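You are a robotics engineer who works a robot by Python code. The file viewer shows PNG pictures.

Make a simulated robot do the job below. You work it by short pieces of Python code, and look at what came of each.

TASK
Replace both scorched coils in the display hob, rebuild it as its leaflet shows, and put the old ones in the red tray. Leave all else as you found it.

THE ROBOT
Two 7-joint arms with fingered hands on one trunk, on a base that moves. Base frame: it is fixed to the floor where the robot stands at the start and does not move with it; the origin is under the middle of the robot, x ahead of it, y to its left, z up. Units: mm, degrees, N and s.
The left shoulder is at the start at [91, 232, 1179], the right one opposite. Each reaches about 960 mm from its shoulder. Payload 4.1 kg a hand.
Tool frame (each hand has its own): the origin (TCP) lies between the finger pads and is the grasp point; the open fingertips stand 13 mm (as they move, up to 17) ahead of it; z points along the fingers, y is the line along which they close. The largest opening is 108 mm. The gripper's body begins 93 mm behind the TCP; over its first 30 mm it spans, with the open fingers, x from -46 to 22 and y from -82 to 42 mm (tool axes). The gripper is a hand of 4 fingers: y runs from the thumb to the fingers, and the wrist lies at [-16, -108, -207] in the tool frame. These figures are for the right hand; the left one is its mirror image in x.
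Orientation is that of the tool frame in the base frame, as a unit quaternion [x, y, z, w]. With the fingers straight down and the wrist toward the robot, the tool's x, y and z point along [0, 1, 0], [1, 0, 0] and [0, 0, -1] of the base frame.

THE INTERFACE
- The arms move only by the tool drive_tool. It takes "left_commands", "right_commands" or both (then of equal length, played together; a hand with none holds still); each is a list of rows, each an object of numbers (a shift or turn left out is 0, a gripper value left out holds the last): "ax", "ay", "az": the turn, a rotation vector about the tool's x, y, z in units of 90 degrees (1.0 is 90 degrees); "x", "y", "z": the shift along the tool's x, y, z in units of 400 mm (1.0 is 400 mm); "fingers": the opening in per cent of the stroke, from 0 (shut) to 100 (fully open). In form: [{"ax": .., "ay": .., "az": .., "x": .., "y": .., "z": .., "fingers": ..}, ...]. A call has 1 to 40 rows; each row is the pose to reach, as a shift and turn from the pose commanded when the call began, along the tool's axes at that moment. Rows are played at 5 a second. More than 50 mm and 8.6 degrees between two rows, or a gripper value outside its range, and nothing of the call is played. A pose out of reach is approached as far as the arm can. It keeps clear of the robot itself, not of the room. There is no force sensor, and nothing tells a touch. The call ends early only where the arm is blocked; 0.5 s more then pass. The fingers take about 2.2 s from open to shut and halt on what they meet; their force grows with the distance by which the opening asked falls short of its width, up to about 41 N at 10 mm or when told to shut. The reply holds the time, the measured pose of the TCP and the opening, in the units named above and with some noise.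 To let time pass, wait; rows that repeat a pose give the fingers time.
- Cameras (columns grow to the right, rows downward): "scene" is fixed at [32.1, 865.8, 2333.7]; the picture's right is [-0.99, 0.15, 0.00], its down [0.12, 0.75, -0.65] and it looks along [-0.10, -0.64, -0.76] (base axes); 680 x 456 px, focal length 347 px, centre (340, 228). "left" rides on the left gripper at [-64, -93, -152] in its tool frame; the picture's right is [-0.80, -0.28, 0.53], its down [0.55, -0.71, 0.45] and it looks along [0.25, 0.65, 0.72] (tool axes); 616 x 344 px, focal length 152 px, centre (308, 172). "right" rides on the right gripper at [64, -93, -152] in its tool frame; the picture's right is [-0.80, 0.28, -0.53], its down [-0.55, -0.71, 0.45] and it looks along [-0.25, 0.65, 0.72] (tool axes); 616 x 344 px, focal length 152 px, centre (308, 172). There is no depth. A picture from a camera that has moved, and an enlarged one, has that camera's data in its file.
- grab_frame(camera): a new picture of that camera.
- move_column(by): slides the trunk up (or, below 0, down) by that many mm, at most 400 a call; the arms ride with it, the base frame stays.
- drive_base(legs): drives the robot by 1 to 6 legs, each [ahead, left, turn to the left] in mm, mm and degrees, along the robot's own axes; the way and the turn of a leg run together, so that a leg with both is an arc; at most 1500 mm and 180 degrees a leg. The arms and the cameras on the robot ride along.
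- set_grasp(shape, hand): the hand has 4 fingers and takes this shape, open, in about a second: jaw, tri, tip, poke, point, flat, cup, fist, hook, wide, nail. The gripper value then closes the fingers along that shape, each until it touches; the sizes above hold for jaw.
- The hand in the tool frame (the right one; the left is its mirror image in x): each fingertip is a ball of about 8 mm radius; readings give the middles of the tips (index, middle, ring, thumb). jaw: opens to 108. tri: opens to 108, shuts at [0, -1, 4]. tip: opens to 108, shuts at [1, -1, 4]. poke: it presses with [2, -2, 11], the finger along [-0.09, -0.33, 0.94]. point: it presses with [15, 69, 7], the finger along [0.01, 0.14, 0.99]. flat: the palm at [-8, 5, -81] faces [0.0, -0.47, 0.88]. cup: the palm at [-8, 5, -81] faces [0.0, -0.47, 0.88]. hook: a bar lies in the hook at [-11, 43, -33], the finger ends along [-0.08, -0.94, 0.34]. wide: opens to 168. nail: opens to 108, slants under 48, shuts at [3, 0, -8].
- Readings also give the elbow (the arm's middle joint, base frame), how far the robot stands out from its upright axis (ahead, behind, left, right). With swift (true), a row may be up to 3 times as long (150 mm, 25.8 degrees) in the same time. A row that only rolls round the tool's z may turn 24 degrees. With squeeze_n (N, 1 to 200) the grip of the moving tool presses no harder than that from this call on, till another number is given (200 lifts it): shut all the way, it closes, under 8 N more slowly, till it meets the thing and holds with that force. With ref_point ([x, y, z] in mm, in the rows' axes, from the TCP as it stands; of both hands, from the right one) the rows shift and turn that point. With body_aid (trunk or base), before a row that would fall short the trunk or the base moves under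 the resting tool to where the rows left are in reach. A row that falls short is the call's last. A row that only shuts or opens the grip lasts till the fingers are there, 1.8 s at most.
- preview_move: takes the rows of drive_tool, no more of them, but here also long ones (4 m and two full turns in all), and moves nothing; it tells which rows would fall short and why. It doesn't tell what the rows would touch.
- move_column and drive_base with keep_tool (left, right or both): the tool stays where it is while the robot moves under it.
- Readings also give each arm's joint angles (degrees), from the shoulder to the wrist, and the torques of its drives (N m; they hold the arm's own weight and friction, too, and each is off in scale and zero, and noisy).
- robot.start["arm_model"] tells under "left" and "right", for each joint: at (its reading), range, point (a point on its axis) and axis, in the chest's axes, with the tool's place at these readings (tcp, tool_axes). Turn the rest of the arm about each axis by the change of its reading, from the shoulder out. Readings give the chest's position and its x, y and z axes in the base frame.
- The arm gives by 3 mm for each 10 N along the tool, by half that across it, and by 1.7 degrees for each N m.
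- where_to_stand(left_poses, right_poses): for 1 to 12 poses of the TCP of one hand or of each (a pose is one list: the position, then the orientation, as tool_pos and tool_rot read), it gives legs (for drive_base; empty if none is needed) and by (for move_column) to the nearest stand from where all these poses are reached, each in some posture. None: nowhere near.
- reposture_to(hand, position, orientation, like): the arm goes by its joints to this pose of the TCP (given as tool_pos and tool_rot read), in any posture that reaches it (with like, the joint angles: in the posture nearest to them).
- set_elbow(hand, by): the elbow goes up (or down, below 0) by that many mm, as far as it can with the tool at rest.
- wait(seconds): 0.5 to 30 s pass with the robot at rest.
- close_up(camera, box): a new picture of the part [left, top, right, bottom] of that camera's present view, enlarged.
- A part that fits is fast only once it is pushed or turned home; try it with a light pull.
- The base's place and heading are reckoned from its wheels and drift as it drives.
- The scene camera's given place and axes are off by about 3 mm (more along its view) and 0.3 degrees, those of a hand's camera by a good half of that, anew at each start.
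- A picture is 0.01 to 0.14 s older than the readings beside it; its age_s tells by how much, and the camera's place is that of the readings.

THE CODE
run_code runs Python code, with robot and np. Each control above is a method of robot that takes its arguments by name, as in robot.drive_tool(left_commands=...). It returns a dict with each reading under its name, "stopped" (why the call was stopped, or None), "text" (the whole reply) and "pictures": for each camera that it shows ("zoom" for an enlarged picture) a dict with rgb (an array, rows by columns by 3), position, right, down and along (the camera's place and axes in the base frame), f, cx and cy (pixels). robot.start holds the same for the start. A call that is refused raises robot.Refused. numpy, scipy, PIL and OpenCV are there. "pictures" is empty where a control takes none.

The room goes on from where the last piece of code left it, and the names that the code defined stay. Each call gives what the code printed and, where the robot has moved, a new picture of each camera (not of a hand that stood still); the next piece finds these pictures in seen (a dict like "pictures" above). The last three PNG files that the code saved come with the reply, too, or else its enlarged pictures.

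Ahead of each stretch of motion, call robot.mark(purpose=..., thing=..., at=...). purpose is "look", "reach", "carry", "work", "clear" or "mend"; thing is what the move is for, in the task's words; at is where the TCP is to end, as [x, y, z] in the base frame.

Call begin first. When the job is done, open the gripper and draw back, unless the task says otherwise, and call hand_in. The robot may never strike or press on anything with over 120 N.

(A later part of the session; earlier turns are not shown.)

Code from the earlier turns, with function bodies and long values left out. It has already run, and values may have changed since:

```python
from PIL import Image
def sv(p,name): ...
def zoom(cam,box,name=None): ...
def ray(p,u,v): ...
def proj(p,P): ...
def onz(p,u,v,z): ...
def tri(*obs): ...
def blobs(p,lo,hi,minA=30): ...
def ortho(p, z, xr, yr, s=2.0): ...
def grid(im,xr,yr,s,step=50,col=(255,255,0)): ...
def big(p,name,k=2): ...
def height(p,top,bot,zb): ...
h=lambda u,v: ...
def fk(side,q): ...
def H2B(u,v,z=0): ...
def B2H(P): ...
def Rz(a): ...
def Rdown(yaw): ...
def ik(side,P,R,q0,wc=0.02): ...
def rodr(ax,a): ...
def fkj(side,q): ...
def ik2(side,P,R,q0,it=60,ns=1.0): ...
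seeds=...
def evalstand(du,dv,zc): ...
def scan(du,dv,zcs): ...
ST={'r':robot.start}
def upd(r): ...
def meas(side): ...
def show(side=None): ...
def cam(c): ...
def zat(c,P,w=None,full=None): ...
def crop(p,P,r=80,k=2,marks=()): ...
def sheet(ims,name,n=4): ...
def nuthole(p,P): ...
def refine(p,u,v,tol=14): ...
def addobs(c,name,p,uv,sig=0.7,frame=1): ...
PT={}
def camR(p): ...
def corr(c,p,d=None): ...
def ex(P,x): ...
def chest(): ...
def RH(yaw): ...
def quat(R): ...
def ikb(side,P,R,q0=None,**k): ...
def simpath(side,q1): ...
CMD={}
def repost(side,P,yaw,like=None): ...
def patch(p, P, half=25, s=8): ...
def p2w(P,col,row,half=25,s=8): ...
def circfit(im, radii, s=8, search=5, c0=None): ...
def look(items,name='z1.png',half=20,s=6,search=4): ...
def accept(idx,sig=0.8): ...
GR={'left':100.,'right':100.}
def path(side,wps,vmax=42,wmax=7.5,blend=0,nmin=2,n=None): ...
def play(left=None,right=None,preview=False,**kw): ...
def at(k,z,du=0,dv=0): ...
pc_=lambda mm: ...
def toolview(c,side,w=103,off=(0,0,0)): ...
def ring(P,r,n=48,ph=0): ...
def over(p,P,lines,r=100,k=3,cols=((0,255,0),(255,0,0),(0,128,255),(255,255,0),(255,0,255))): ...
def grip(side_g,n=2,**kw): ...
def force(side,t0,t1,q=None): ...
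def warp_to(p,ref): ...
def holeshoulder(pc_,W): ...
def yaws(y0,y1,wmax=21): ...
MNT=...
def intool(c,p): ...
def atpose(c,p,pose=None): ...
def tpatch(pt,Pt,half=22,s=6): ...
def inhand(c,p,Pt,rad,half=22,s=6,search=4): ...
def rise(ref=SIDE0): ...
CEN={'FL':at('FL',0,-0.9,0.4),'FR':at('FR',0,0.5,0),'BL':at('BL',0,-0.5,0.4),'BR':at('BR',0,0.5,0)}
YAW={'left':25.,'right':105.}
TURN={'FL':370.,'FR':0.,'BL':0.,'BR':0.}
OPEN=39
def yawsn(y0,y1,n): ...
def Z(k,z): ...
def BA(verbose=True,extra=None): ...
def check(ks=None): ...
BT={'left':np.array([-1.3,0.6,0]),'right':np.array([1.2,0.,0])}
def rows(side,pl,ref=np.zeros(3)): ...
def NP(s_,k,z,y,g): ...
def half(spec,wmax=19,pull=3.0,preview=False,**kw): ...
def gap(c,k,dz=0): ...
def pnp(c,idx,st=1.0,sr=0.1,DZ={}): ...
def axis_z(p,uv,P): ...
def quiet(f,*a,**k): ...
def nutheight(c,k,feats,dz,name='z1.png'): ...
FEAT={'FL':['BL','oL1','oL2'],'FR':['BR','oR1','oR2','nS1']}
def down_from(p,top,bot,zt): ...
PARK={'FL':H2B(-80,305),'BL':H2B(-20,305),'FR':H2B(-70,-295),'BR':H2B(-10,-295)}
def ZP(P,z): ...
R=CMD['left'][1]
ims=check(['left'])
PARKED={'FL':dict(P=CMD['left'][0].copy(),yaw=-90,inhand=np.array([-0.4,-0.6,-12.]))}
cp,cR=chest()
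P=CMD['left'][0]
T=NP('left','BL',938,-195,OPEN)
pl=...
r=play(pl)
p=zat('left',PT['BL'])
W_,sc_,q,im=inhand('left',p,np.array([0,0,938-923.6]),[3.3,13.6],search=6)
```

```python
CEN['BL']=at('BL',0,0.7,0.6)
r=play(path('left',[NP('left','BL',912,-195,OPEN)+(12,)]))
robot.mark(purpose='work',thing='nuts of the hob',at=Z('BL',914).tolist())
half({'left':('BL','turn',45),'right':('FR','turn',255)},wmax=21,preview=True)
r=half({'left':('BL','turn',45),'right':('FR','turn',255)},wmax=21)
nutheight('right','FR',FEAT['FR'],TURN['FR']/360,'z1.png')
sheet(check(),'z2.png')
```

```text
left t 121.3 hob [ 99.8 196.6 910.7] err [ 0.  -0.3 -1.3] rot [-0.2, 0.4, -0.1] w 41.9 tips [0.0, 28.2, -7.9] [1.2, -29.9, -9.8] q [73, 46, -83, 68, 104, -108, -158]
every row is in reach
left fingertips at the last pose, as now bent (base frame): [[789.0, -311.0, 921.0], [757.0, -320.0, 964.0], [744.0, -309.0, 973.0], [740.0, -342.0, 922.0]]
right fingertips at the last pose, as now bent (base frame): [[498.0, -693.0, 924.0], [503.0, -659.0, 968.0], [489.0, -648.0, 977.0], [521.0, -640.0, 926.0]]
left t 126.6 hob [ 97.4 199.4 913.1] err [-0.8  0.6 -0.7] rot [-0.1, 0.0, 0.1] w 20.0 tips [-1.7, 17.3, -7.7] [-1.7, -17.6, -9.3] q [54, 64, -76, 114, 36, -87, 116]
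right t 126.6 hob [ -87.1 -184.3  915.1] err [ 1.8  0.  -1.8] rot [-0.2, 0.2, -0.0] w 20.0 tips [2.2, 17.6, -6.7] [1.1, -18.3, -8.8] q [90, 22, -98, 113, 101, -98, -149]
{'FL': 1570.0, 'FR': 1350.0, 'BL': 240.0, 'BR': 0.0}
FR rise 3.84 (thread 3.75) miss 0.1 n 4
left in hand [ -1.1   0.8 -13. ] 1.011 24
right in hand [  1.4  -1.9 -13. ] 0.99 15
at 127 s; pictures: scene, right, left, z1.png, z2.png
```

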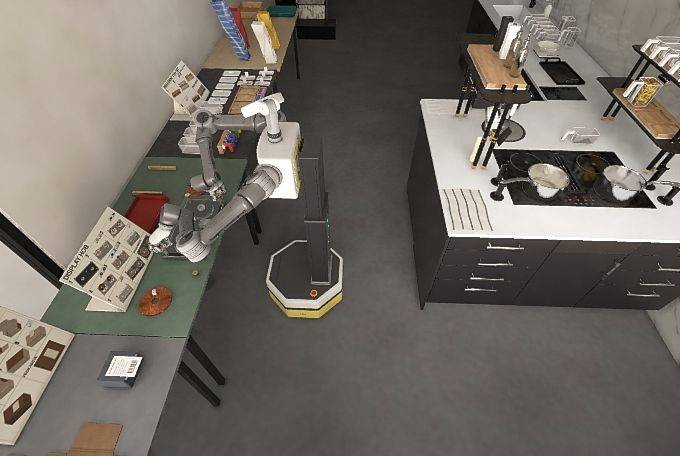

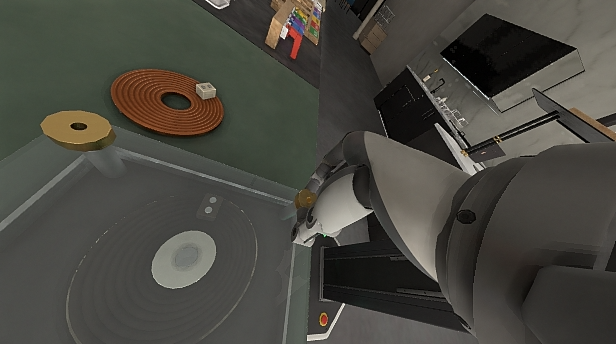

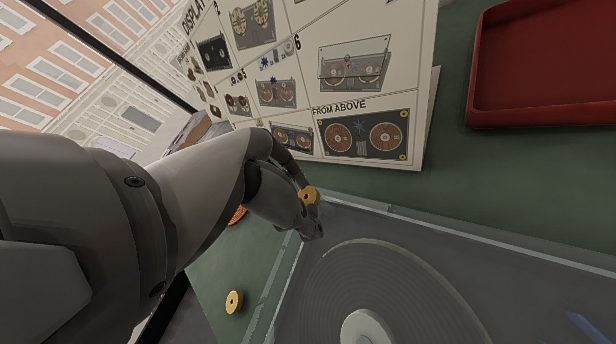

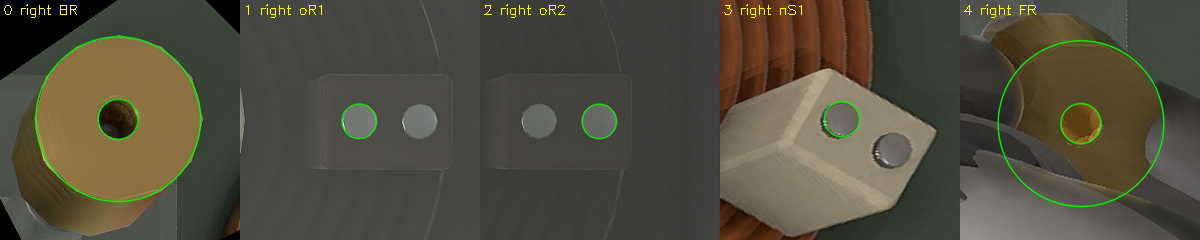

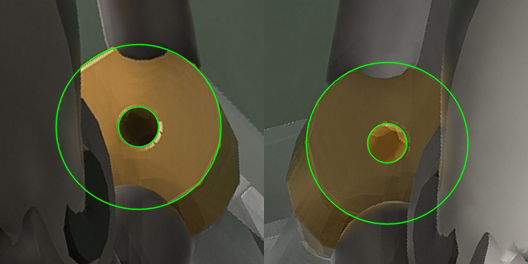

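```python
cam('left')
LF=zoom('left',[305,85,430,175]);big(LF,'z1.png')
TR=corr('left',zoom('left',[400,0,616,180]));big(TR,'z3.png')
robot.mark(purpose='work',thing='nuts of the hob',at=Z('FR',917).tolist())
r=half({'left':('BL','back',-195),'right':('FR','back',15)},wmax=21)
r=half({'left':('BL','turn',45),'right':('FR','turn',120)},wmax=21,pull=3.8)
nutheight('right','FR',['BR'],TURN['FR']/360+1.5,'z2.png')
```

```text
left t 132.8 hob [100.4 196.  913.6] err [ 0.6 -0.9  0.9] rot [0.1, 0.1, 0.1] w 43.5 tips [-0.3, 28.9, -7.7] [1.3, -29.1, -9.0] q [73, 46, -82, 68, 104, -108, -157]
right t 132.8 hob [ -85.8 -186.1  916. ] err [ 1.7 -0.3  0.2] rot [-0.3, 0.0, 0.2] w 42.9 tips [0.2, 29.8, -7.6] [-1.5, -29.8, -8.4] q [52, 41, -84, 138, 15, -92, 89]
{'FL': 1570.0, 'FR': 1350.0, 'BL': 240.0, 'BR': 0.0}
left t 138.3 hob [ 97.1 199.8 912.8] err [-1.1  0.9 -2.5] rot [-0.0, -0.1, -0.0] w 20.6 tips [-5.3, 17.3, -7.9] [-1.4, -17.1, -8.5] q [54, 64, -76, 114, 36, -86, 115]
right t 138.3 hob [ -86.  -184.1  915.9] err [ 0.7 -0.  -2.3] rot [-0.1, 0.2, 0.0] w 20.6 tips [2.0, 17.7, -8.0] [0.4, -19.9, -8.8] q [87, 47, -101, 119, 115, -35, -54]
{'FL': 1570.0, 'FR': 1455.0, 'BL': 480.0, 'BR': 0.0}
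Traceback (most recent call last):
  File "code52", line 8, in nutheight
    fx=quiet(pnp,c,range(len(PEND)-1),st=2);z,e=axis_z(fx(PEND[-1][2]),PEND[-1][3],PT[k])
  File "code52", line 5, in quiet
    with contextlib.redirect_stdout(io.StringIO()): return f(*a,**k)
                                                           ~^^^^^^^^
  File "code51", line 8, in pnp
    s=least_squares(f,np.zeros(6),loss='soft_l1');print('pnp',np.round(s.x,2).tolist(),'res',np.round(s.fun[:-6],1).tolist())
  File "code51", line 7, in f
    return np.r_[np.concatenate(r),d/([st]*3+[sr]*3)]
                 ~~~~~~~~~~~~~~^^^
ValueError: need at least one array to concatenate
at 138 s; pictures: scene, right, z1.png, z3.png, z2.png
```

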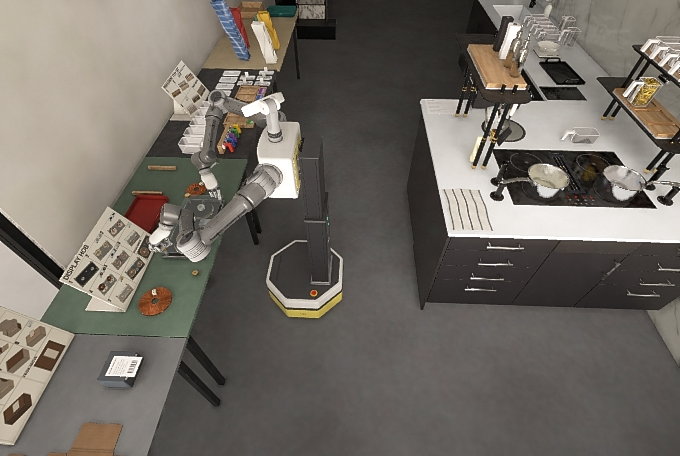

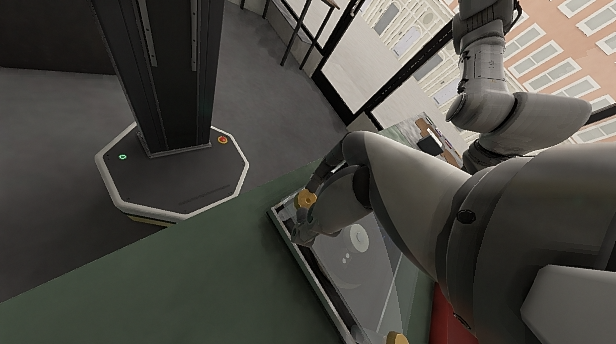

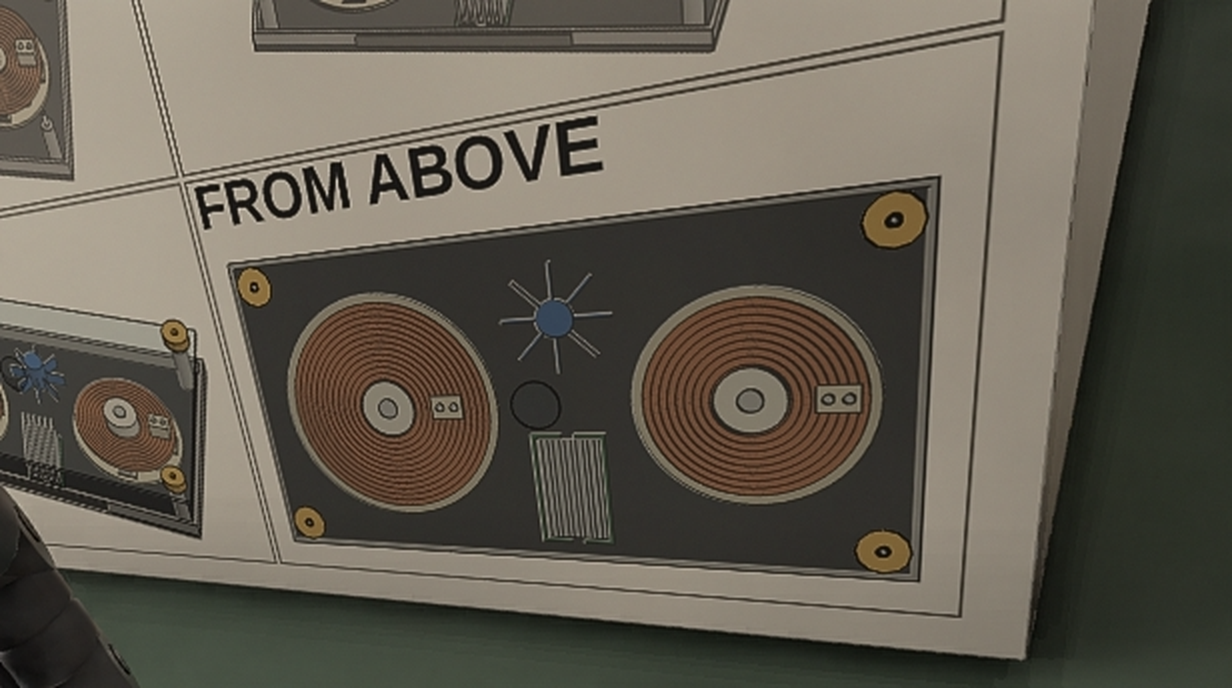

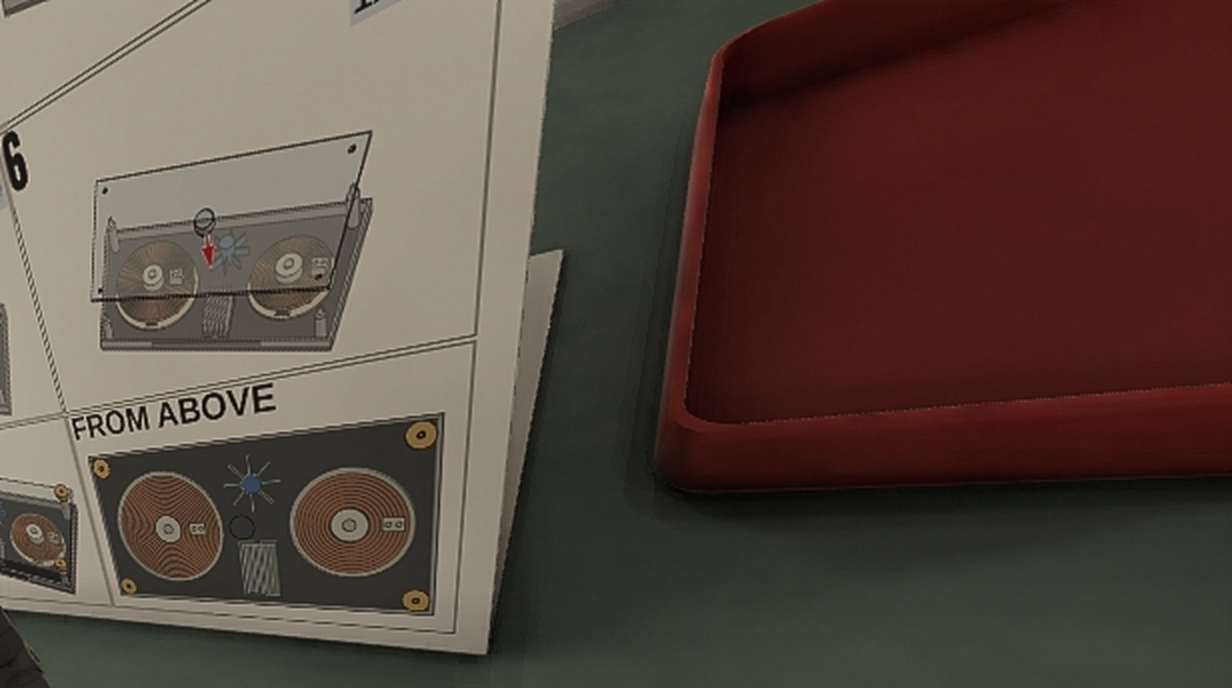

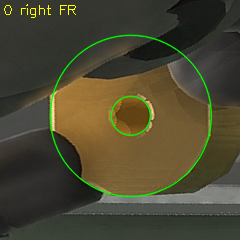

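```python
nutheight('right','FR',['oR1','oR2'],TURN['FR']/360+1.5,'z2.png')
ims=check();sheet(ims+[toolview('left','left',103),toolview('right','right',103)],'z1.png',2)
print(ST['r']['text'])
print('tray',[B2H(onz(TR,u/2,v/2,878.5)) for u,v in [(674,420),(700,432),(1230,388),(712,62),(735,37),(820,0)]],'leaf',B2H(onz(TR,488/2,653/2,855)))
```

```text
FR rise 3.88 (thread 4.04) miss 0.1 n 2
left in hand [ -1.8   1.  -13. ] 1.01 26
right in hand [  2.1  -3.  -13. ] 0.983 17
t: 138.3
left_tool_pos: [764.6, -324.9, 912.8]
left_tool_rot: [0.469, 0.883, 0.0, 0.001]
left_grip_width: 20.6
left_shape: nail
left_fingertips: [[-5.3, 17.3, -7.9], [8.9, -2.1, -63.8], [26.8, -3.9, -70.7], [-1.4, -17.1, -8.5]]
left_joint angles: [54.0, 64.2, -75.8, 113.6, 35.5, -86.4, 115.3]
left_joint torques: [17.0, 12.95, 9.2, 0.84, -1.89, -0.38, -0.03]
left_elbow: [495.6, -85.3, 1198.2]
right_tool_pos: [512.2, -667.2, 915.9]
right_tool_rot: [-0.166, 0.986, 0.0, -0.002]
right_grip_width: 20.6
right_shape: nail
right_fingertips: [[2.0, 17.7, -8.0], [-8.5, -3.0, -63.0], [-26.6, -5.0, -69.9], [0.4, -19.9, -8.8]]
right_joint angles: [87.2, 47.1, -101.3, 118.9, 114.7, -34.6, -53.9]
right_joint torques: [21.22, 5.19, 11.6, -1.18, -0.54, 1.22, -0.2]
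right_elbow: [419.5, -1017.0, 1307.9]
left joints allow a turn about the tool's z of: [80.0, -70.0]
right joints allow a turn about the tool's z of: [10.0, -220.0]
trunk travel left (down, up): [-771.0, 169.0]
robot x, y, heading: [72.3, -539.3, -11.8]
stands out: [689.0, 289.0, 606.0, 474.0]
chest position: [76.6, -537.3, 1263.9]
chest axes: [[0.9788, -0.2048, -0.0044], [0.2048, 0.9788, -0.0007], [0.0044, -0.0002, 1.0]]
tray [array([248.6,  65.6, 878.5]), array([243.2,  60.3, 878.5]), array([242.6, -12.4, 878.5]), array([420.2,  63.9, 878.5]), array([430.8,  58.5, 878.5]), array([434.2,  38.9, 878.5])] leaf [180.1 100.1 855. ]
at 138 s; pictures: z2.png, z1.png
```

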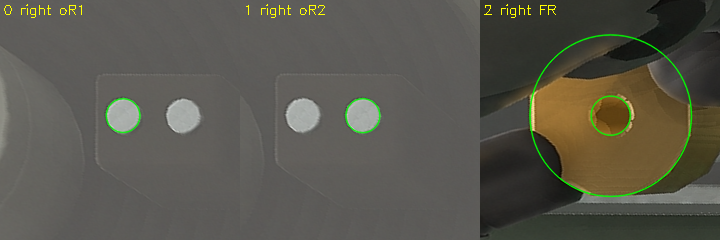

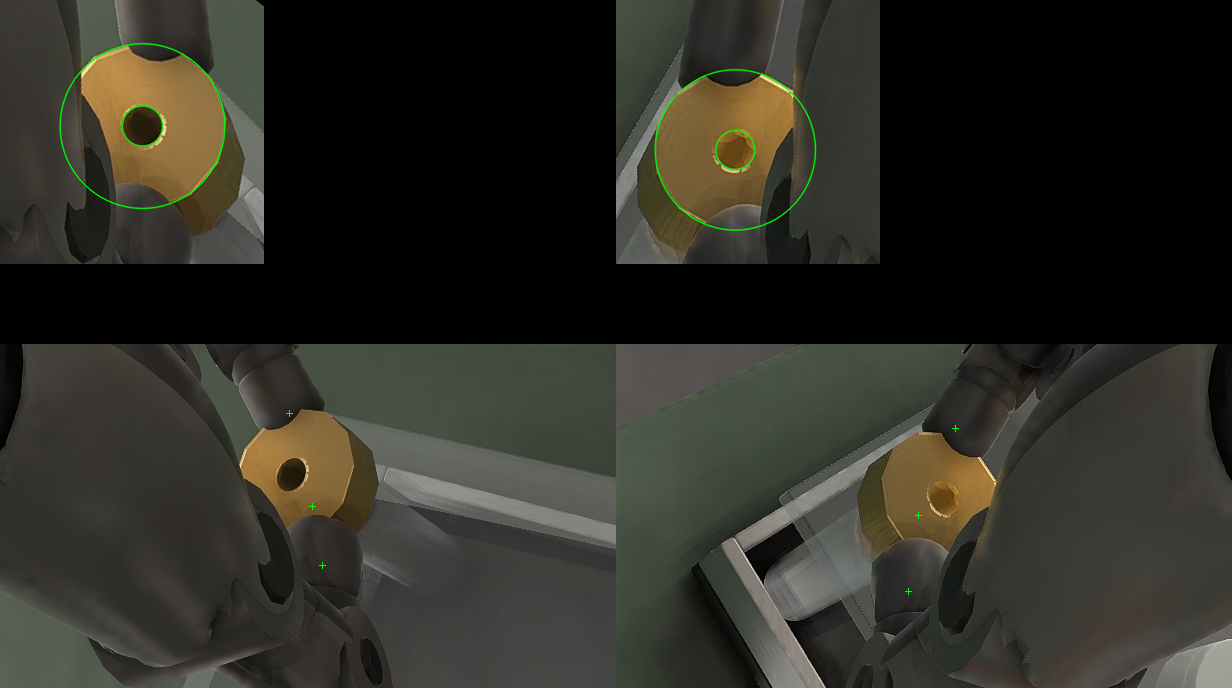

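```python
def more(s_,k,y1,z=None,wmax=21):
    z=CMD[s_][0][2] if z is None else z
    r=play(**{s_:[NP(s_,k,z,y,0) for y in yaws(YAW[s_],y1,wmax)]});TURN[k]+=y1-YAW[s_];YAW[s_]=y1;return r
r=more('right','FR',195,917.8)
nutheight('right','FR',['oR1','oR2','BR','nS1'],TURN['FR']/360+1.5,'z2.png')
```

```text
right t 139.8 hob [ -88.6 -182.8  916.5] err [-0.6  0.7 -1.3] rot [0.3, 0.3, -0.3] w 20.6 tips [2.3, 17.5, -6.7] [0.8, -18.3, -9.2] q [86, 30, -93, 103, 122, -83, -114]
FR rise 3.46 (thread 4.25) miss 0.2 n 2
at 140 s; pictures: scene, right, z2.png
```

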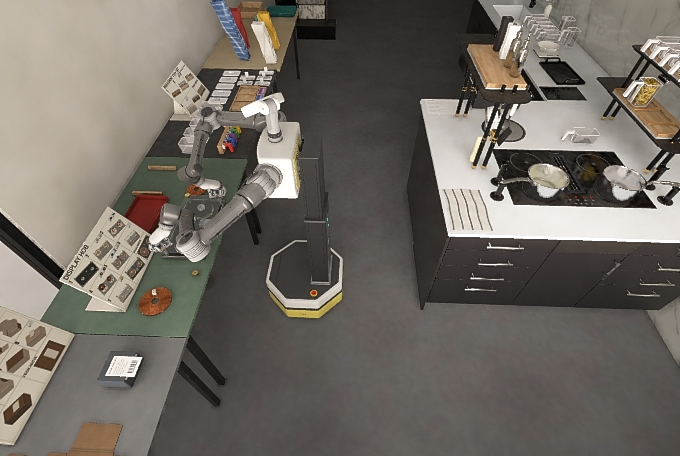

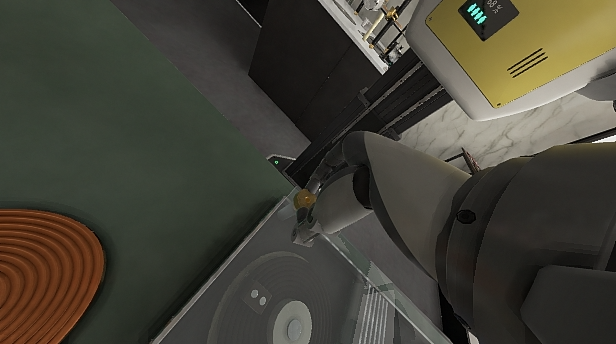

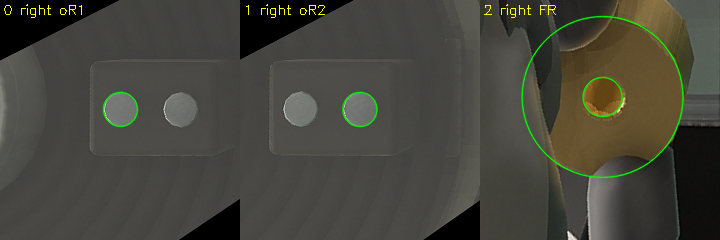

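```python
r=more('right','FR',255,918.3)
nutheight('right','FR',FEAT['FR'],TURN['FR']/360+1.5,'z2.png')
sheet(check(['right']),'z1.png')
```

```text
right t 141.1 hob [ -88.4 -183.2  917.8] err [ 0.5  1.1 -0.5] rot [0.0, 0.2, -0.0] w 21.1 tips [2.3, 17.5, -6.7] [0.6, -17.8, -10.2] q [92, 22, -99, 113, 102, -97, -149]
FR rise 5.29 (thread 4.42) miss 0.3 n 4
right in hand [  2.1  -2.  -13. ] 0.986 15
at 141 s; pictures: scene, right, z2.png, z1.png
```

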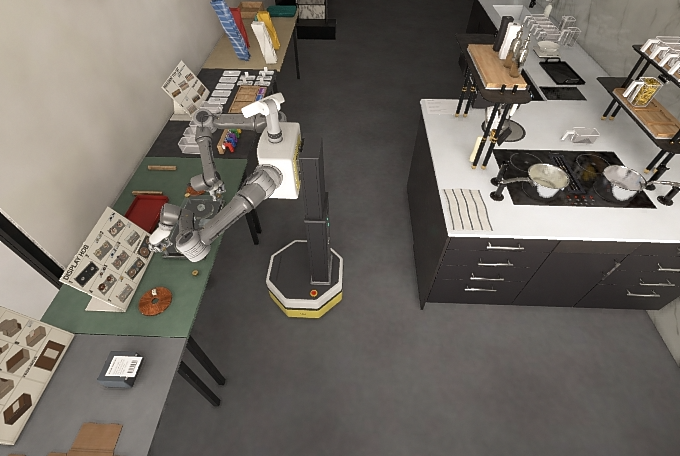

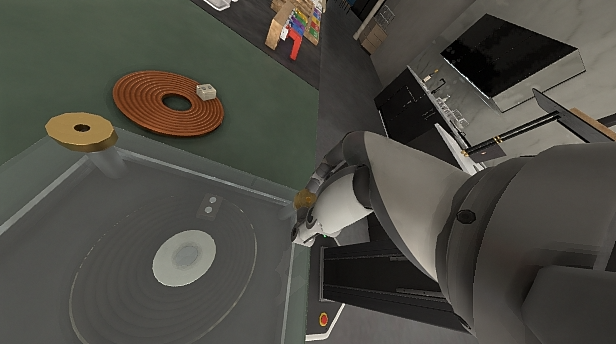

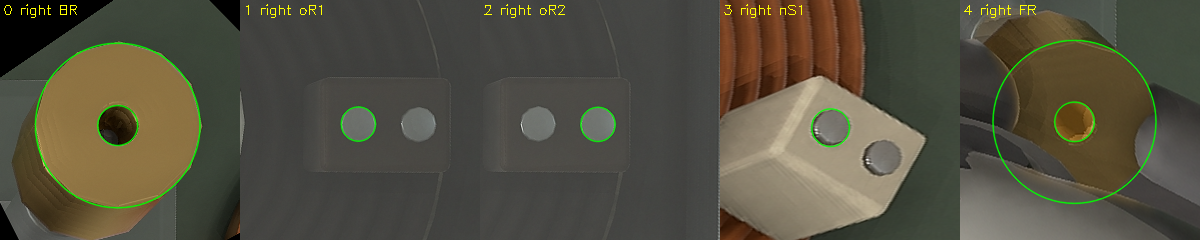

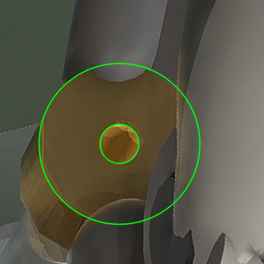

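```python
robot.mark(purpose='carry',thing='front right nut of the hob',at=ZP(PARK['FR'],855).tolist())
P=CMD['right'][0];R=CMD['right'][1]
r=play(right=[(ZP(P,z),R,0) for z in (920,923,927,932)])
sheet(check(['right'])+[toolview('right','right',103)],'z1.png',2)
```

```text
right t 143.1 hob [ -87.5 -184.2  932.4] err [1.5 0.2 0.4] rot [0.0, 0.1, -0.0] w 21.4 tips [1.8, 18.3, -8.9] [1.0, -19.4, -8.8] q [93, 23, -98, 114, 103, -97, -149]
right in hand [  2.3  -3.2 -13. ] 0.981 12
at 143 s; pictures: scene, right, z1.png
```

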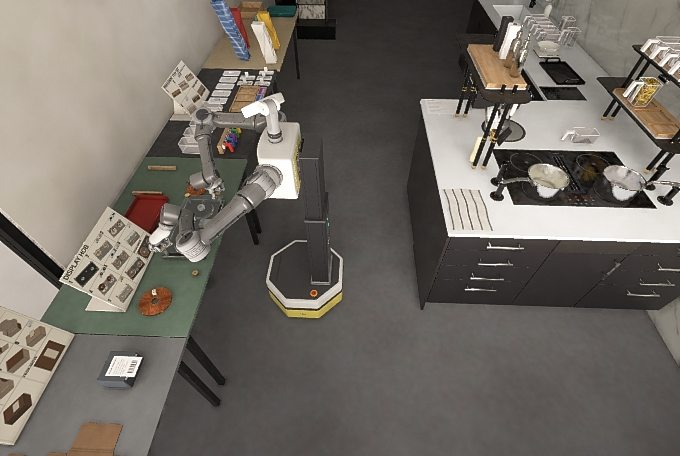

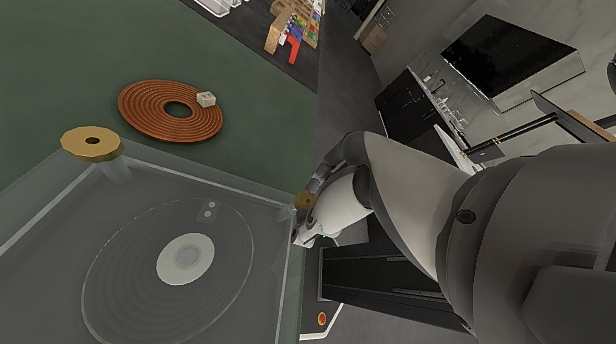

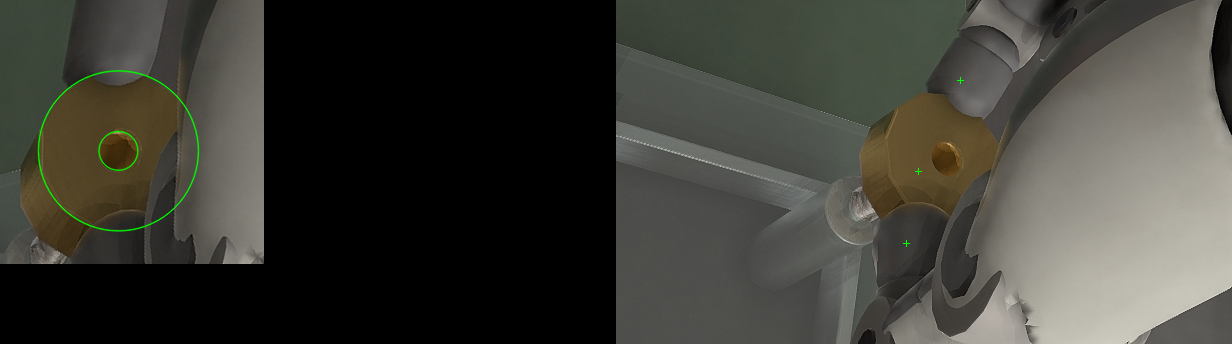

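```python
P=CMD['right'][0]
pl=path('right',[(ZP(P,940),RH(250),0,15),(ZP(PARK['FR'],925),RH(205),0),(ZP(PARK['FR'],866),RH(165),0,30),(ZP(PARK['FR'],856),RH(165),0,4)],blend=0.5,wmax=7.6)
play(right=pl,preview=True)
r=play(right=pl)
ims=check(['right'])
robot.mark(purpose='clear',thing='front right nut of the hob',at=ZP(PARK['FR'],900).tolist())
r=play(right=[(CMD['right'][0],CMD['right'][1],OPEN)]*2)
ims+=check(['right']);sheet(ims,'z1.png')
```

```text
every row is in reach
right fingertips at the last pose, as now bent (base frame): [[490.0, -773.0, 864.0], [513.0, -772.0, 920.0], [523.0, -756.0, 927.0], [524.0, -787.0, 865.0]]
right t 146.8 hob [ -69.5 -295.6  854.3] err [ 0.5 -0.6 -1.7] rot [-0.1, -0.1, 0.2] w 22.5 tips [1.8, 18.3, -8.9] [0.1, -19.4, -9.7] q [78, 46, -97, 104, 121, -69, -107]
right in hand [  2.2  -2.9 -13. ] 0.974 21
right t 148.7 hob [ -69.5 -295.5  854.5] err [ 0.5 -0.5 -1.5] rot [-0.1, -0.1, 0.3] w 42.9 tips [1.0, 28.8, -8.1] [-1.2, -28.8, -8.9] q [78, 46, -97, 104, 121, -69, -107]
right in hand [  2.6  -4.8 -13. ] 0.973 24
at 149 s; pictures: scene, right, z1.png
```

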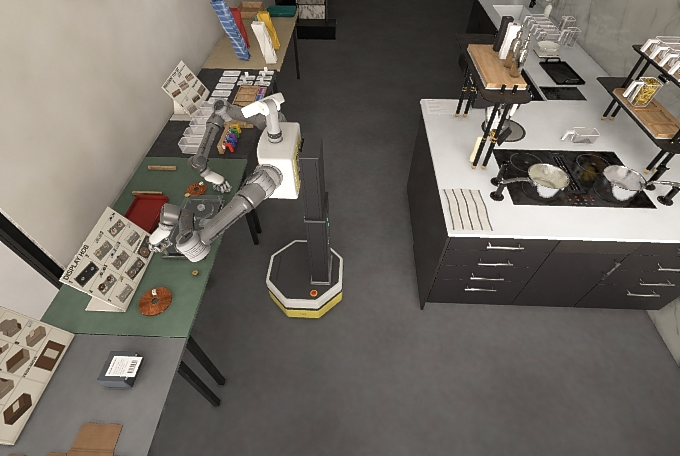

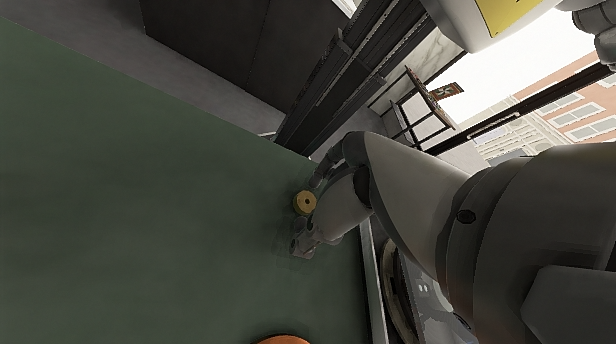

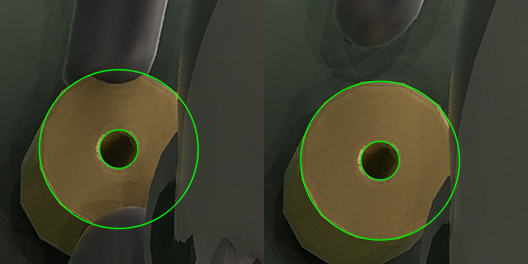

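```python
PARKED['FR']=dict(P=CMD['right'][0].copy(),yaw=165,inhand=np.array([0.7,-2.0,-8.8]))
robot.mark(purpose='reach',thing='back right nut of the hob',at=Z('BR',911).tolist())
P=CMD['right'][0];T=NP('right','BR',936,75,OPEN)
pl=path('right',[(ZP(P,874),RH(163),OPEN,14),(ZP(P,945),RH(143),OPEN),(ZP(T[0],950),RH(88),OPEN),T],blend=0.8,wmax=7.6)
play(right=pl,preview=True)
r=play(right=pl);YAW['right']=75.
cam('right');p=zat('right',PT['BR'])
W_,sc_,q,im=inhand('right',p,np.array([0,0,936-922.6]),[3.3,13.6],search=6);print(W_,sc_,q)
sheet([im,toolview('right','right',130)],'z1.png',2)
```

```text
every row is in reach
right fingertips at the last pose, as now bent (base frame): [[705.0, -677.0, 944.0], [699.0, -711.0, 987.0], [714.0, -723.0, 996.0], [681.0, -730.0, 945.0]]
right t 152.8 hob [  94.9 -186.4  934.9] err [-3.1 -0.4 -1.1] rot [-0.2, 0.0, 0.2] w 42.9 tips [1.0, 28.8, -8.1] [-1.2, -28.8, -8.9] q [100, 41, -117, 99, 121, -14, -24]
[-2.   0.6 13.4] 1.0109553574530252 25.396542737130282
at 153 s; pictures: scene, right, z1.png
```

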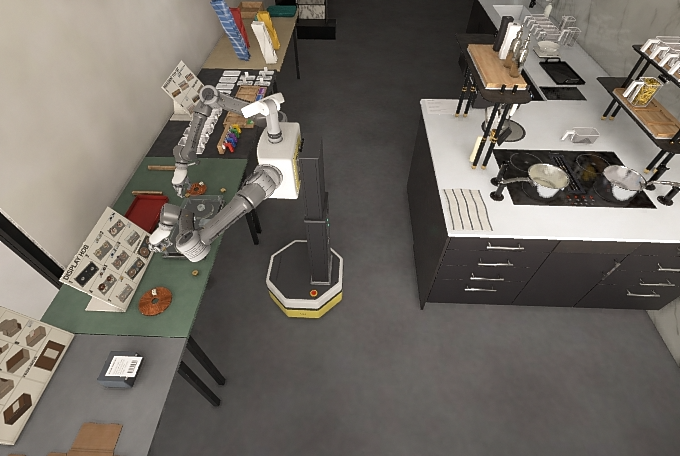

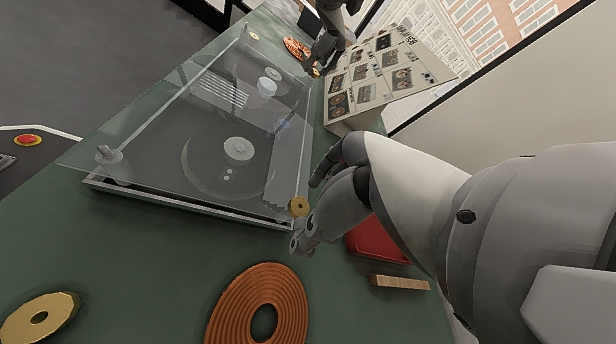

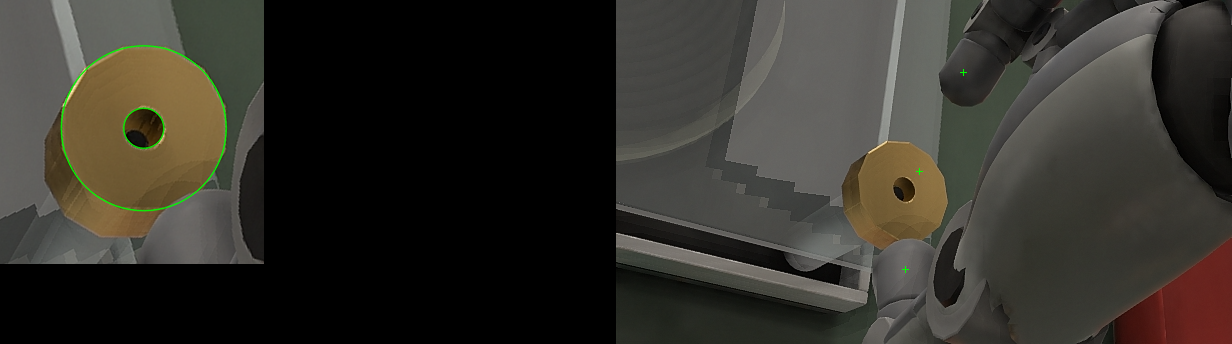

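```python
print(ST['r']['right_elbow'])
dz=1175-ST['r']['right_elbow'][2]
r=upd(robot.set_elbow(hand='right',by=float(dz)));show('right');print(r['right_elbow'],B2H(CMD['right'][0]))
cam('right');p=zat('right',PT['BR'])
W_,sc_,q,im=inhand('right',p,np.array([0,0,936-922.6]),[3.3,13.6],search=6);print(W_,sc_,q)
```

```text
[444.0, -959.9, 1369.0]
right t 154.5 hob [  94.5 -186.1  934.9] yaw 75.2 tilt [-0.14, -0.09] w 42.9 q [64.0, 44.0, -69.0, 101.0, 81.0, -50.0, -10.0] tips [[1.0, 28.8, -8.1], [-9.4, -4.5, -51.3], [-27.2, -8.0, -60.4], [-1.2, -28.8, -8.9]]
[391.9, -1029.4, 1181.5] [  98. -186.  936.]
[-2.4  0.4 13.4] 1.0120475846717023 25.176768109616006
at 154 s; pictures: scene, 398_zoom.png
```

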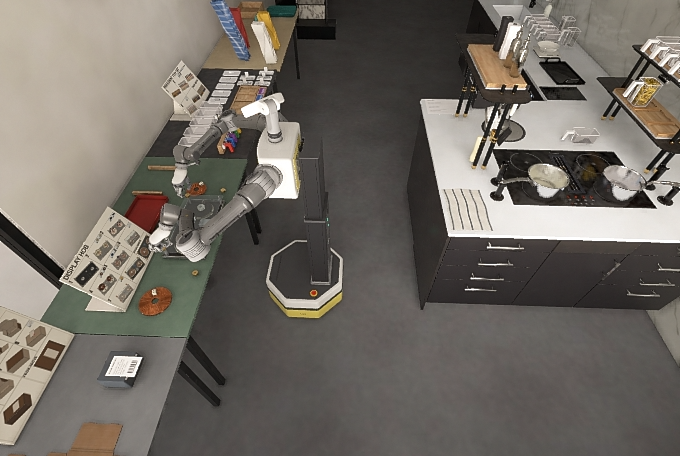

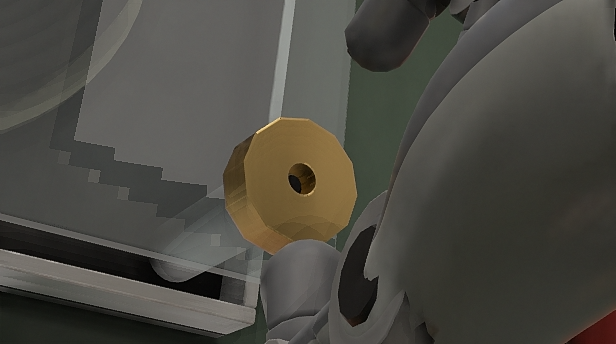

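```python
CMD['right']=(H2B(94.9,-185.8,935.0),CMD['right'][1])
ZGS={'left':910.5,'right':909.3}
def half(spec,wmax=21,pull=3.0,preview=False,**kw):
    n=max(int(np.ceil(abs(v[2]-YAW[s_])/wmax+1)) for s_,v in spec.items());pl={}
    for s_,(k,mode,y1) in spec.items():
        y0=YAW[s_];zg=ZGS[s_]+TURN[k]/360
        if mode=='turn':
            zt=zg+(pull[s_] if isinstance(pull,dict) else pull)+(y1-y0)/360
            pl[s_]=[NP(s_,k,zg,y0,GR[s_])]+[NP(s_,k,zg,y0,0)]*3+[NP(s_,k,zg+(zt-zg)*(i+1)/n,y,0) for i,y in enumerate(yawsn(y0,y1,n))]
        else:
            zo=zg+1.5
            pl[s_]=[NP(s_,k,zo,y0,GR[s_])]+[NP(s_,k,zo,y0,OPEN)]*3+[NP(s_,k,zo,y,OPEN) for y in yawsn(y0,y1,n)]
    r=play(**pl,preview=preview,**kw)
    if not preview:
        for s_,(k,mode,y1) in spec.items():
            if mode=='turn': TURN[k]+=y1-YAW[s_]
            YAW[s_]=y1
        print(TURN)
    return r
r=play(right=path('right',[NP('right','BR',925,75,OPEN)+(12,),NP('right','BR',910.5,75,OPEN)+(12,)]))
ims=check(['right'])
robot.mark(purpose='work',thing='back nuts of the hob',at=Z('BR',912).tolist())
half({'left':('BL','back',-195),'right':('BR','turn',225)},preview=True,pull=1)
r=half({'left':('BL','back',-195),'right':('BR','turn',225)},pull=1)
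ims+=check();sheet(ims,'z1.png')
```

```text
right t 155.8 hob [ 100.2 -186.   911.2] err [ 2.2 -0.   0.7] rot [-0.1, 0.1, 0.2] w 42.9 tips [1.0, 28.8, -8.1] [-1.2, -28.8, -8.9] q [63, 42, -70, 98, 81, -48, -12]
right in hand [  3.5  -2.7 -13. ] 0.993 21
every row is in reach
left fingertips at the last pose, as now bent (base frame): [[753.0, -316.0, 921.0], [765.0, -338.0, 977.0], [759.0, -355.0, 984.0], [783.0, -335.0, 922.0]]
right fingertips at the last pose, as now bent (base frame): [[671.0, -720.0, 919.0], [692.0, -693.0, 962.0], [686.0, -676.0, 971.0], [718.0, -686.0, 920.0]]
left t 161.2 hob [ 99.3 195.3 912.5] err [-0.5 -1.6 -0.8] rot [-0.1, 0.1, -0.2] w 42.4 tips [-1.1, 28.7, -8.5] [0.6, -30.4, -9.3] q [73, 46, -83, 68, 104, -107, -158]
right t 161.2 hob [  96.9 -183.   910.4] err [ 1.   1.9 -0.3] rot [-0.2, 0.3, -0.0] w 20.2 tips [3.4, 19.5, -7.7] [0.8, -17.6, -9.0] q [84, 10, -88, 56, 101, -109, -164]
{'FL': 1570.0, 'FR': 1590.0, 'BL': 480.0, 'BR': 150.0}
left in hand [ -1.1   1.  -13. ] 1.006 21
right in hand [  2.3  -0.2 -13. ] 0.991 19
at 161 s; pictures: scene, right, left, z1.png
```

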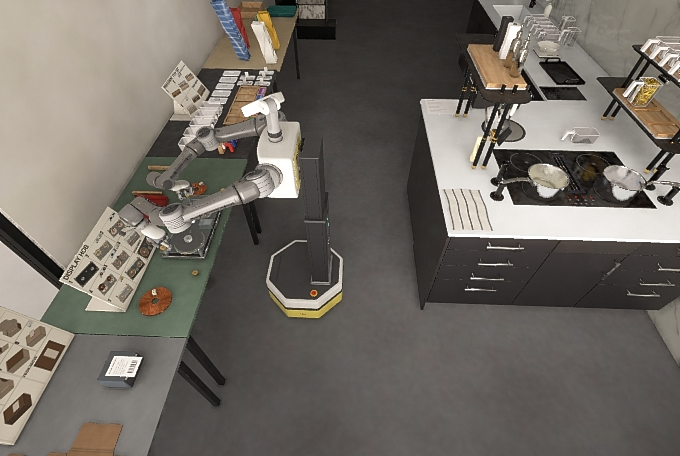

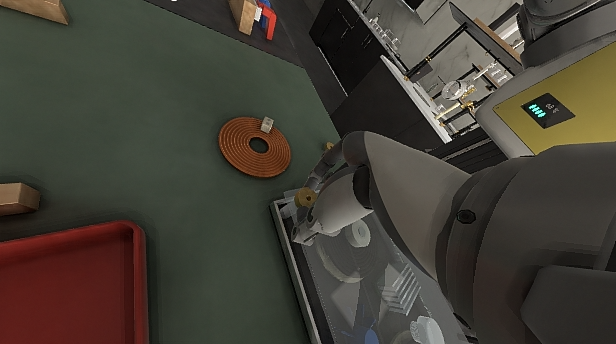

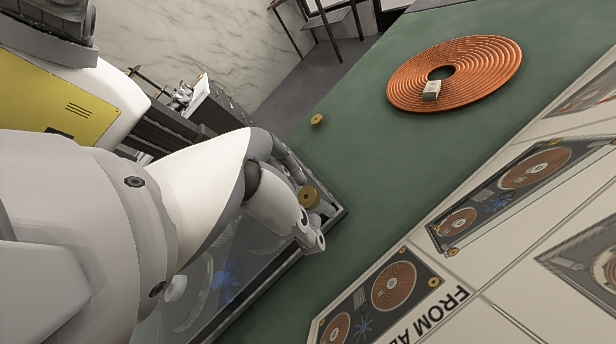

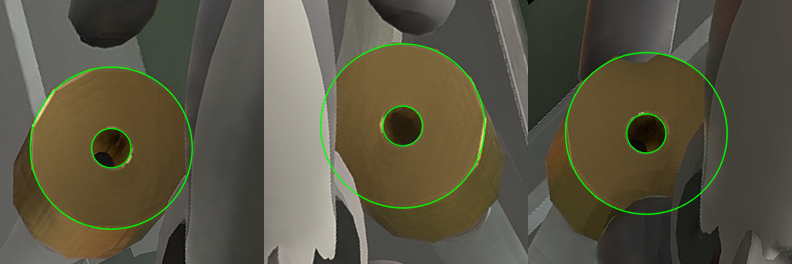

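```python
CMD['right']=(CMD['right'][0]+H2B(2.5,0.3)-H2B(0,0)+[0,0,0.6],CMD['right'][1])
def ok(c,lim=4):
    cam(c);W_,sc_,q,im=inhand(c,zat(c,meas(c)[0]),np.array([0,0,-13.]),[3.3,13.6],search=6)
    z=-152+139*1.003/sc_; k=(z+152)/139; m=MNT[c]['position']; Wc=m+(W_-m)*k
    print('   ',c,'nut in hand',Wc,round(q));return np.linalg.norm(Wc[:2]-BT[c][:2])<lim,im,Wc
for it in range(4):
    r=half({'left':('BL','turn',45),'right':('BR','back',-15)},pull=1)
    a1,a2=ok('left'),ok('right')
    if r['stopped'] or not(a1[0] and a2[0]): break
    r=half({'left':('BL','back',-195),'right':('BR','turn',225)},pull=1)
    a3,a4=ok('left'),ok('right')
    if r['stopped'] or not(a3[0] and a4[0]): break
sheet([a1[1],a2[1],a3[1],a4[1]],'z1.png')
```

```text
left t 167.0 hob [ 97.7 199.  911.4] err [-0.5  0.1 -2.1] rot [-0.1, 0.0, 0.1] w 20.4 tips [-2.4, 17.5, -7.9] [-1.5, -17.7, -8.7] q [54, 64, -75, 113, 36, -87, 115]
right t 167.0 hob [  98.2 -185.4  911.4] err [1.7 1.5 0.2] rot [0.0, 0.0, -0.1] w 42.0 tips [1.6, 28.7, -7.0] [-1.3, -30.3, -9.5] q [59, 30, -74, 106, 27, -93, 99]
{'FL': 1570.0, 'FR': 1590.0, 'BL': 720.0, 'BR': 150.0}
    left nut in hand [ -2.   -0.3 -15.4] 24
    right nut in hand [ -1.   -0.8 -12.4] 21
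left t 172.8 hob [100.  196.8 912.8] err [ 0.2 -0.2 -1.2] rot [0.2, 0.2, 0.0] w 43.5 tips [-1.0, 29.0, -7.8] [0.9, -29.5, -8.6] q [74, 46, -83, 69, 105, -108, -157]
right t 172.8 hob [  97.1 -185.2  911.6] err [ 1.1 -0.4  0.2] rot [-0.2, 0.2, -0.2] w 21.1 tips [2.3, 17.9, -7.9] [1.5, -17.7, -10.3] q [85, 11, -90, 57, 103, -108, -164]
{'FL': 1570.0, 'FR': 1590.0, 'BL': 720.0, 'BR': 390.0}
    left nut in hand [ -1.5   1.2 -12.9] 20
    right nut in hand [  0.4  -0.1 -12.5] 17
left t 178.3 hob [ 97.1 198.2 913.9] err [-1.1 -0.6 -0.3] rot [-0.2, -0.4, -0.2] w 19.6 tips [-2.0, 17.8, -6.7] [-1.3, -17.2, -8.9] q [54, 64, -75, 114, 35, -86, 115]
right t 178.3 hob [  96.6 -187.   911.6] err [ 0.1 -0.2 -0.3] rot [0.2, 0.2, 0.1] w 42.3 tips [1.0, 27.2, -6.9] [-1.0, -30.4, -9.5] q [60, 31, -75, 106, 28, -92, 100]
{'FL': 1570.0, 'FR': 1590.0, 'BL': 960.0, 'BR': 390.0}
    left nut in hand [ -1.8   0.2 -14.6] 23
    right nut in hand [  2.   -2.2 -12.5] 21
left t 183.6 hob [101.9 196.1 915.7] err [ 2.1 -0.8  1. ] rot [-0.2, 0.1, -0.2] w 42.1 tips [-0.4, 28.0, -8.6] [1.2, -29.4, -8.9] q [73, 47, -82, 69, 104, -108, -157]
right t 183.6 hob [  96.7 -184.4  912. ] err [ 0.7  0.4 -0. ] rot [-0.3, 0.1, 0.1] w 21.0 tips [2.2, 17.9, -8.4] [0.9, -17.7, -8.7] q [85, 12, -89, 58, 102, -109, -164]
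{'FL': 1570.0, 'FR': 1590.0, 'BL': 960.0, 'BR': 630.0}
    left nut in hand [ -1.3   0.3 -13.2] 20
    right nut in hand [  0.2  -0.7 -12.2] 17
left t 189.2 hob [ 97.9 198.  913.5] err [-0.3 -0.8 -1.3] rot [-0.0, -0.1, -0.0] w 20.0 tips [-2.8, 17.7, -7.5] [-0.9, -17.8, -9.1] q [53, 64, -74, 114, 35, -87, 114]
right t 189.2 hob [  98.5 -189.2  913.3] err [ 1.9 -2.4  0.7] rot [0.2, -0.0, 0.1] w 42.8 tips [1.1, 28.6, -8.0] [-1.0, -28.8, -9.0] q [69, 34, -87, 108, 34, -86, 109]
{'FL': 1570.0, 'FR': 1590.0, 'BL': 1200.0, 'BR': 630.0}
    left nut in hand [ -1.3  -0.3 -14.3] 24
    right nut in hand [  2.1  -3.1 -11.9] 21
left t 194.8 hob [ 99.2 195.6 915.4] err [-0.6 -1.3  0.1] rot [-0.2, -0.1, 0.0] w 42.0 tips [-0.4, 28.1, -8.7] [0.5, -29.5, -8.8] q [73, 46, -82, 69, 104, -108, -157]
right t 194.8 hob [  93.9 -182.3  912.7] err [-2.1  2.5 -0. ] rot [-0.2, 0.5, 0.5] w 21.7 tips [1.9, 17.0, -7.7] [0.5, -19.4, -9.3] q [84, 11, -89, 58, 102, -109, -164]
{'FL': 1570.0, 'FR': 1590.0, 'BL': 1200.0, 'BR': 870.0}
    left nut in hand [ -2.2   0.6 -12.3] 21
    right nut in hand [  3.6  -0.7 -11.4] 18
left t 201.6 hob [ 96.  198.3 915.3] err [-2.2 -0.5 -0.2] rot [-0.1, -0.3, 0.1] w 19.9 tips [-1.3, 18.2, -7.6] [-1.4, -16.7, -9.3] q [53, 64, -74, 114, 35, -88, 114]
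right t 201.6 hob [  96.2 -187.9  911.4] err [-0.3 -1.1 -1.8] rot [-0.2, -0.1, -0.1] w 42.7 tips [-0.3, 28.3, -8.0] [-1.2, -28.1, -8.9] q [71, 34, -89, 108, 35, -86, 111]
{'FL': 1570.0, 'FR': 1590.0, 'BL': 1440.0, 'BR': 870.0}
    left nut in hand [ -1.7   0.8 -14.4] 24
    right nut in hand [  1.5  -1.7 -13.8] 21
left t 207.4 hob [ 99.  195.7 916.7] err [-0.8 -1.2  0.7] rot [-0.2, 0.3, -0.2] w 42.2 tips [-1.8, 26.9, -8.1] [0.9, -29.1, -8.1] q [73, 46, -81, 69, 104, -108, -157]
right t 207.4 hob [  96.3 -183.6  912.3] err [ 0.3  1.2 -1.1] rot [0.1, 0.3, 0.1] w 19.8 tips [4.2, 17.4, -8.4] [0.6, -16.4, -9.0] q [84, 11, -88, 57, 102, -109, -164]
{'FL': 1570.0, 'FR': 1590.0, 'BL': 1440.0, 'BR': 1110.0}
    left nut in hand [ -1.8   0.7 -12.4] 20
    right nut in hand [  1.1   0.5 -12.3] 17
at 207 s; pictures: scene, left, z1.png
```

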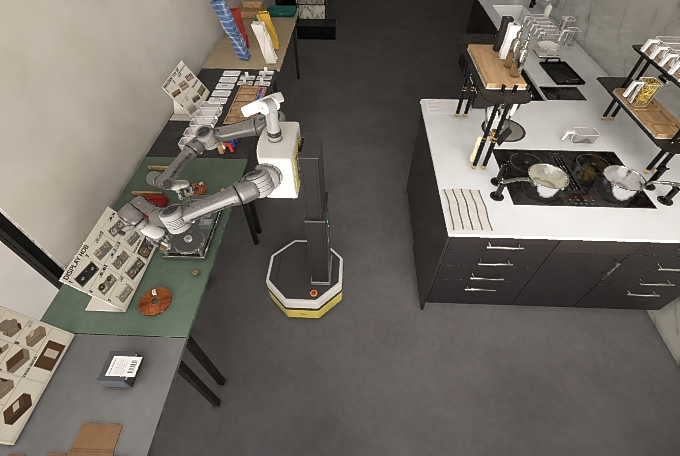

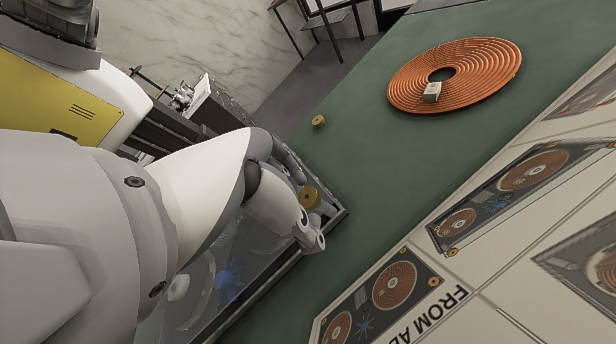

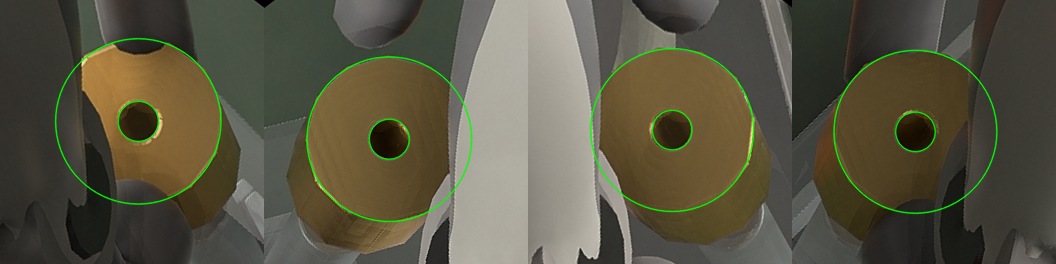

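```python
r=half({'left':('BL','turn',-15),'right':('BR','back',-15)},pull=2.5)
a1,a2=ok('left'),ok('right')
robot.mark(purpose='carry',thing='back left nut of the hob',at=ZP(PARK['BL'],853).tolist())
P=CMD['left'][0];R=CMD['left'][1]
r=play([(P+[0,0,z],R,0) for z in (1.5,3,4.5)])
a3=ok('left');sheet([a1[1],a2[1],a3[1],toolview('left','left',103)],'z1.png')
```

```text
left t 213.3 hob [ 99.  197.8 918.5] err [-0.3 -2.   1. ] rot [-0.1, -0.2, 0.0] w 21.6 tips [-2.9, 17.9, -6.9] [-1.3, -17.5, -10.0] q [57, 77, -85, 112, 39, -36, 63]
right t 213.3 hob [  98.2 -186.1  912.7] err [ 1.6  0.7 -1.2] rot [-0.1, -0.1, -0.1] w 42.0 tips [1.2, 29.3, -6.9] [-0.9, -29.0, -9.5] q [70, 34, -88, 107, 34, -86, 110]
{'FL': 1570.0, 'FR': 1590.0, 'BL': 1620.0, 'BR': 1110.0}
    left nut in hand [ -1.5   0.3 -14.7] 14
    right nut in hand [  0.9  -2.  -13.1] 20
left t 214.2 hob [ 98.8 197.6 922.9] err [-0.5 -2.1  0.9] rot [-0.0, -0.2, -0.1] w 21.5 tips [-2.9, 17.9, -6.9] [-1.3, -17.5, -10.0] q [58, 78, -85, 112, 39, -36, 62]
    left nut in hand [ -0.5   1.7 -12.7] 15
at 214 s; pictures: scene, right, left
```

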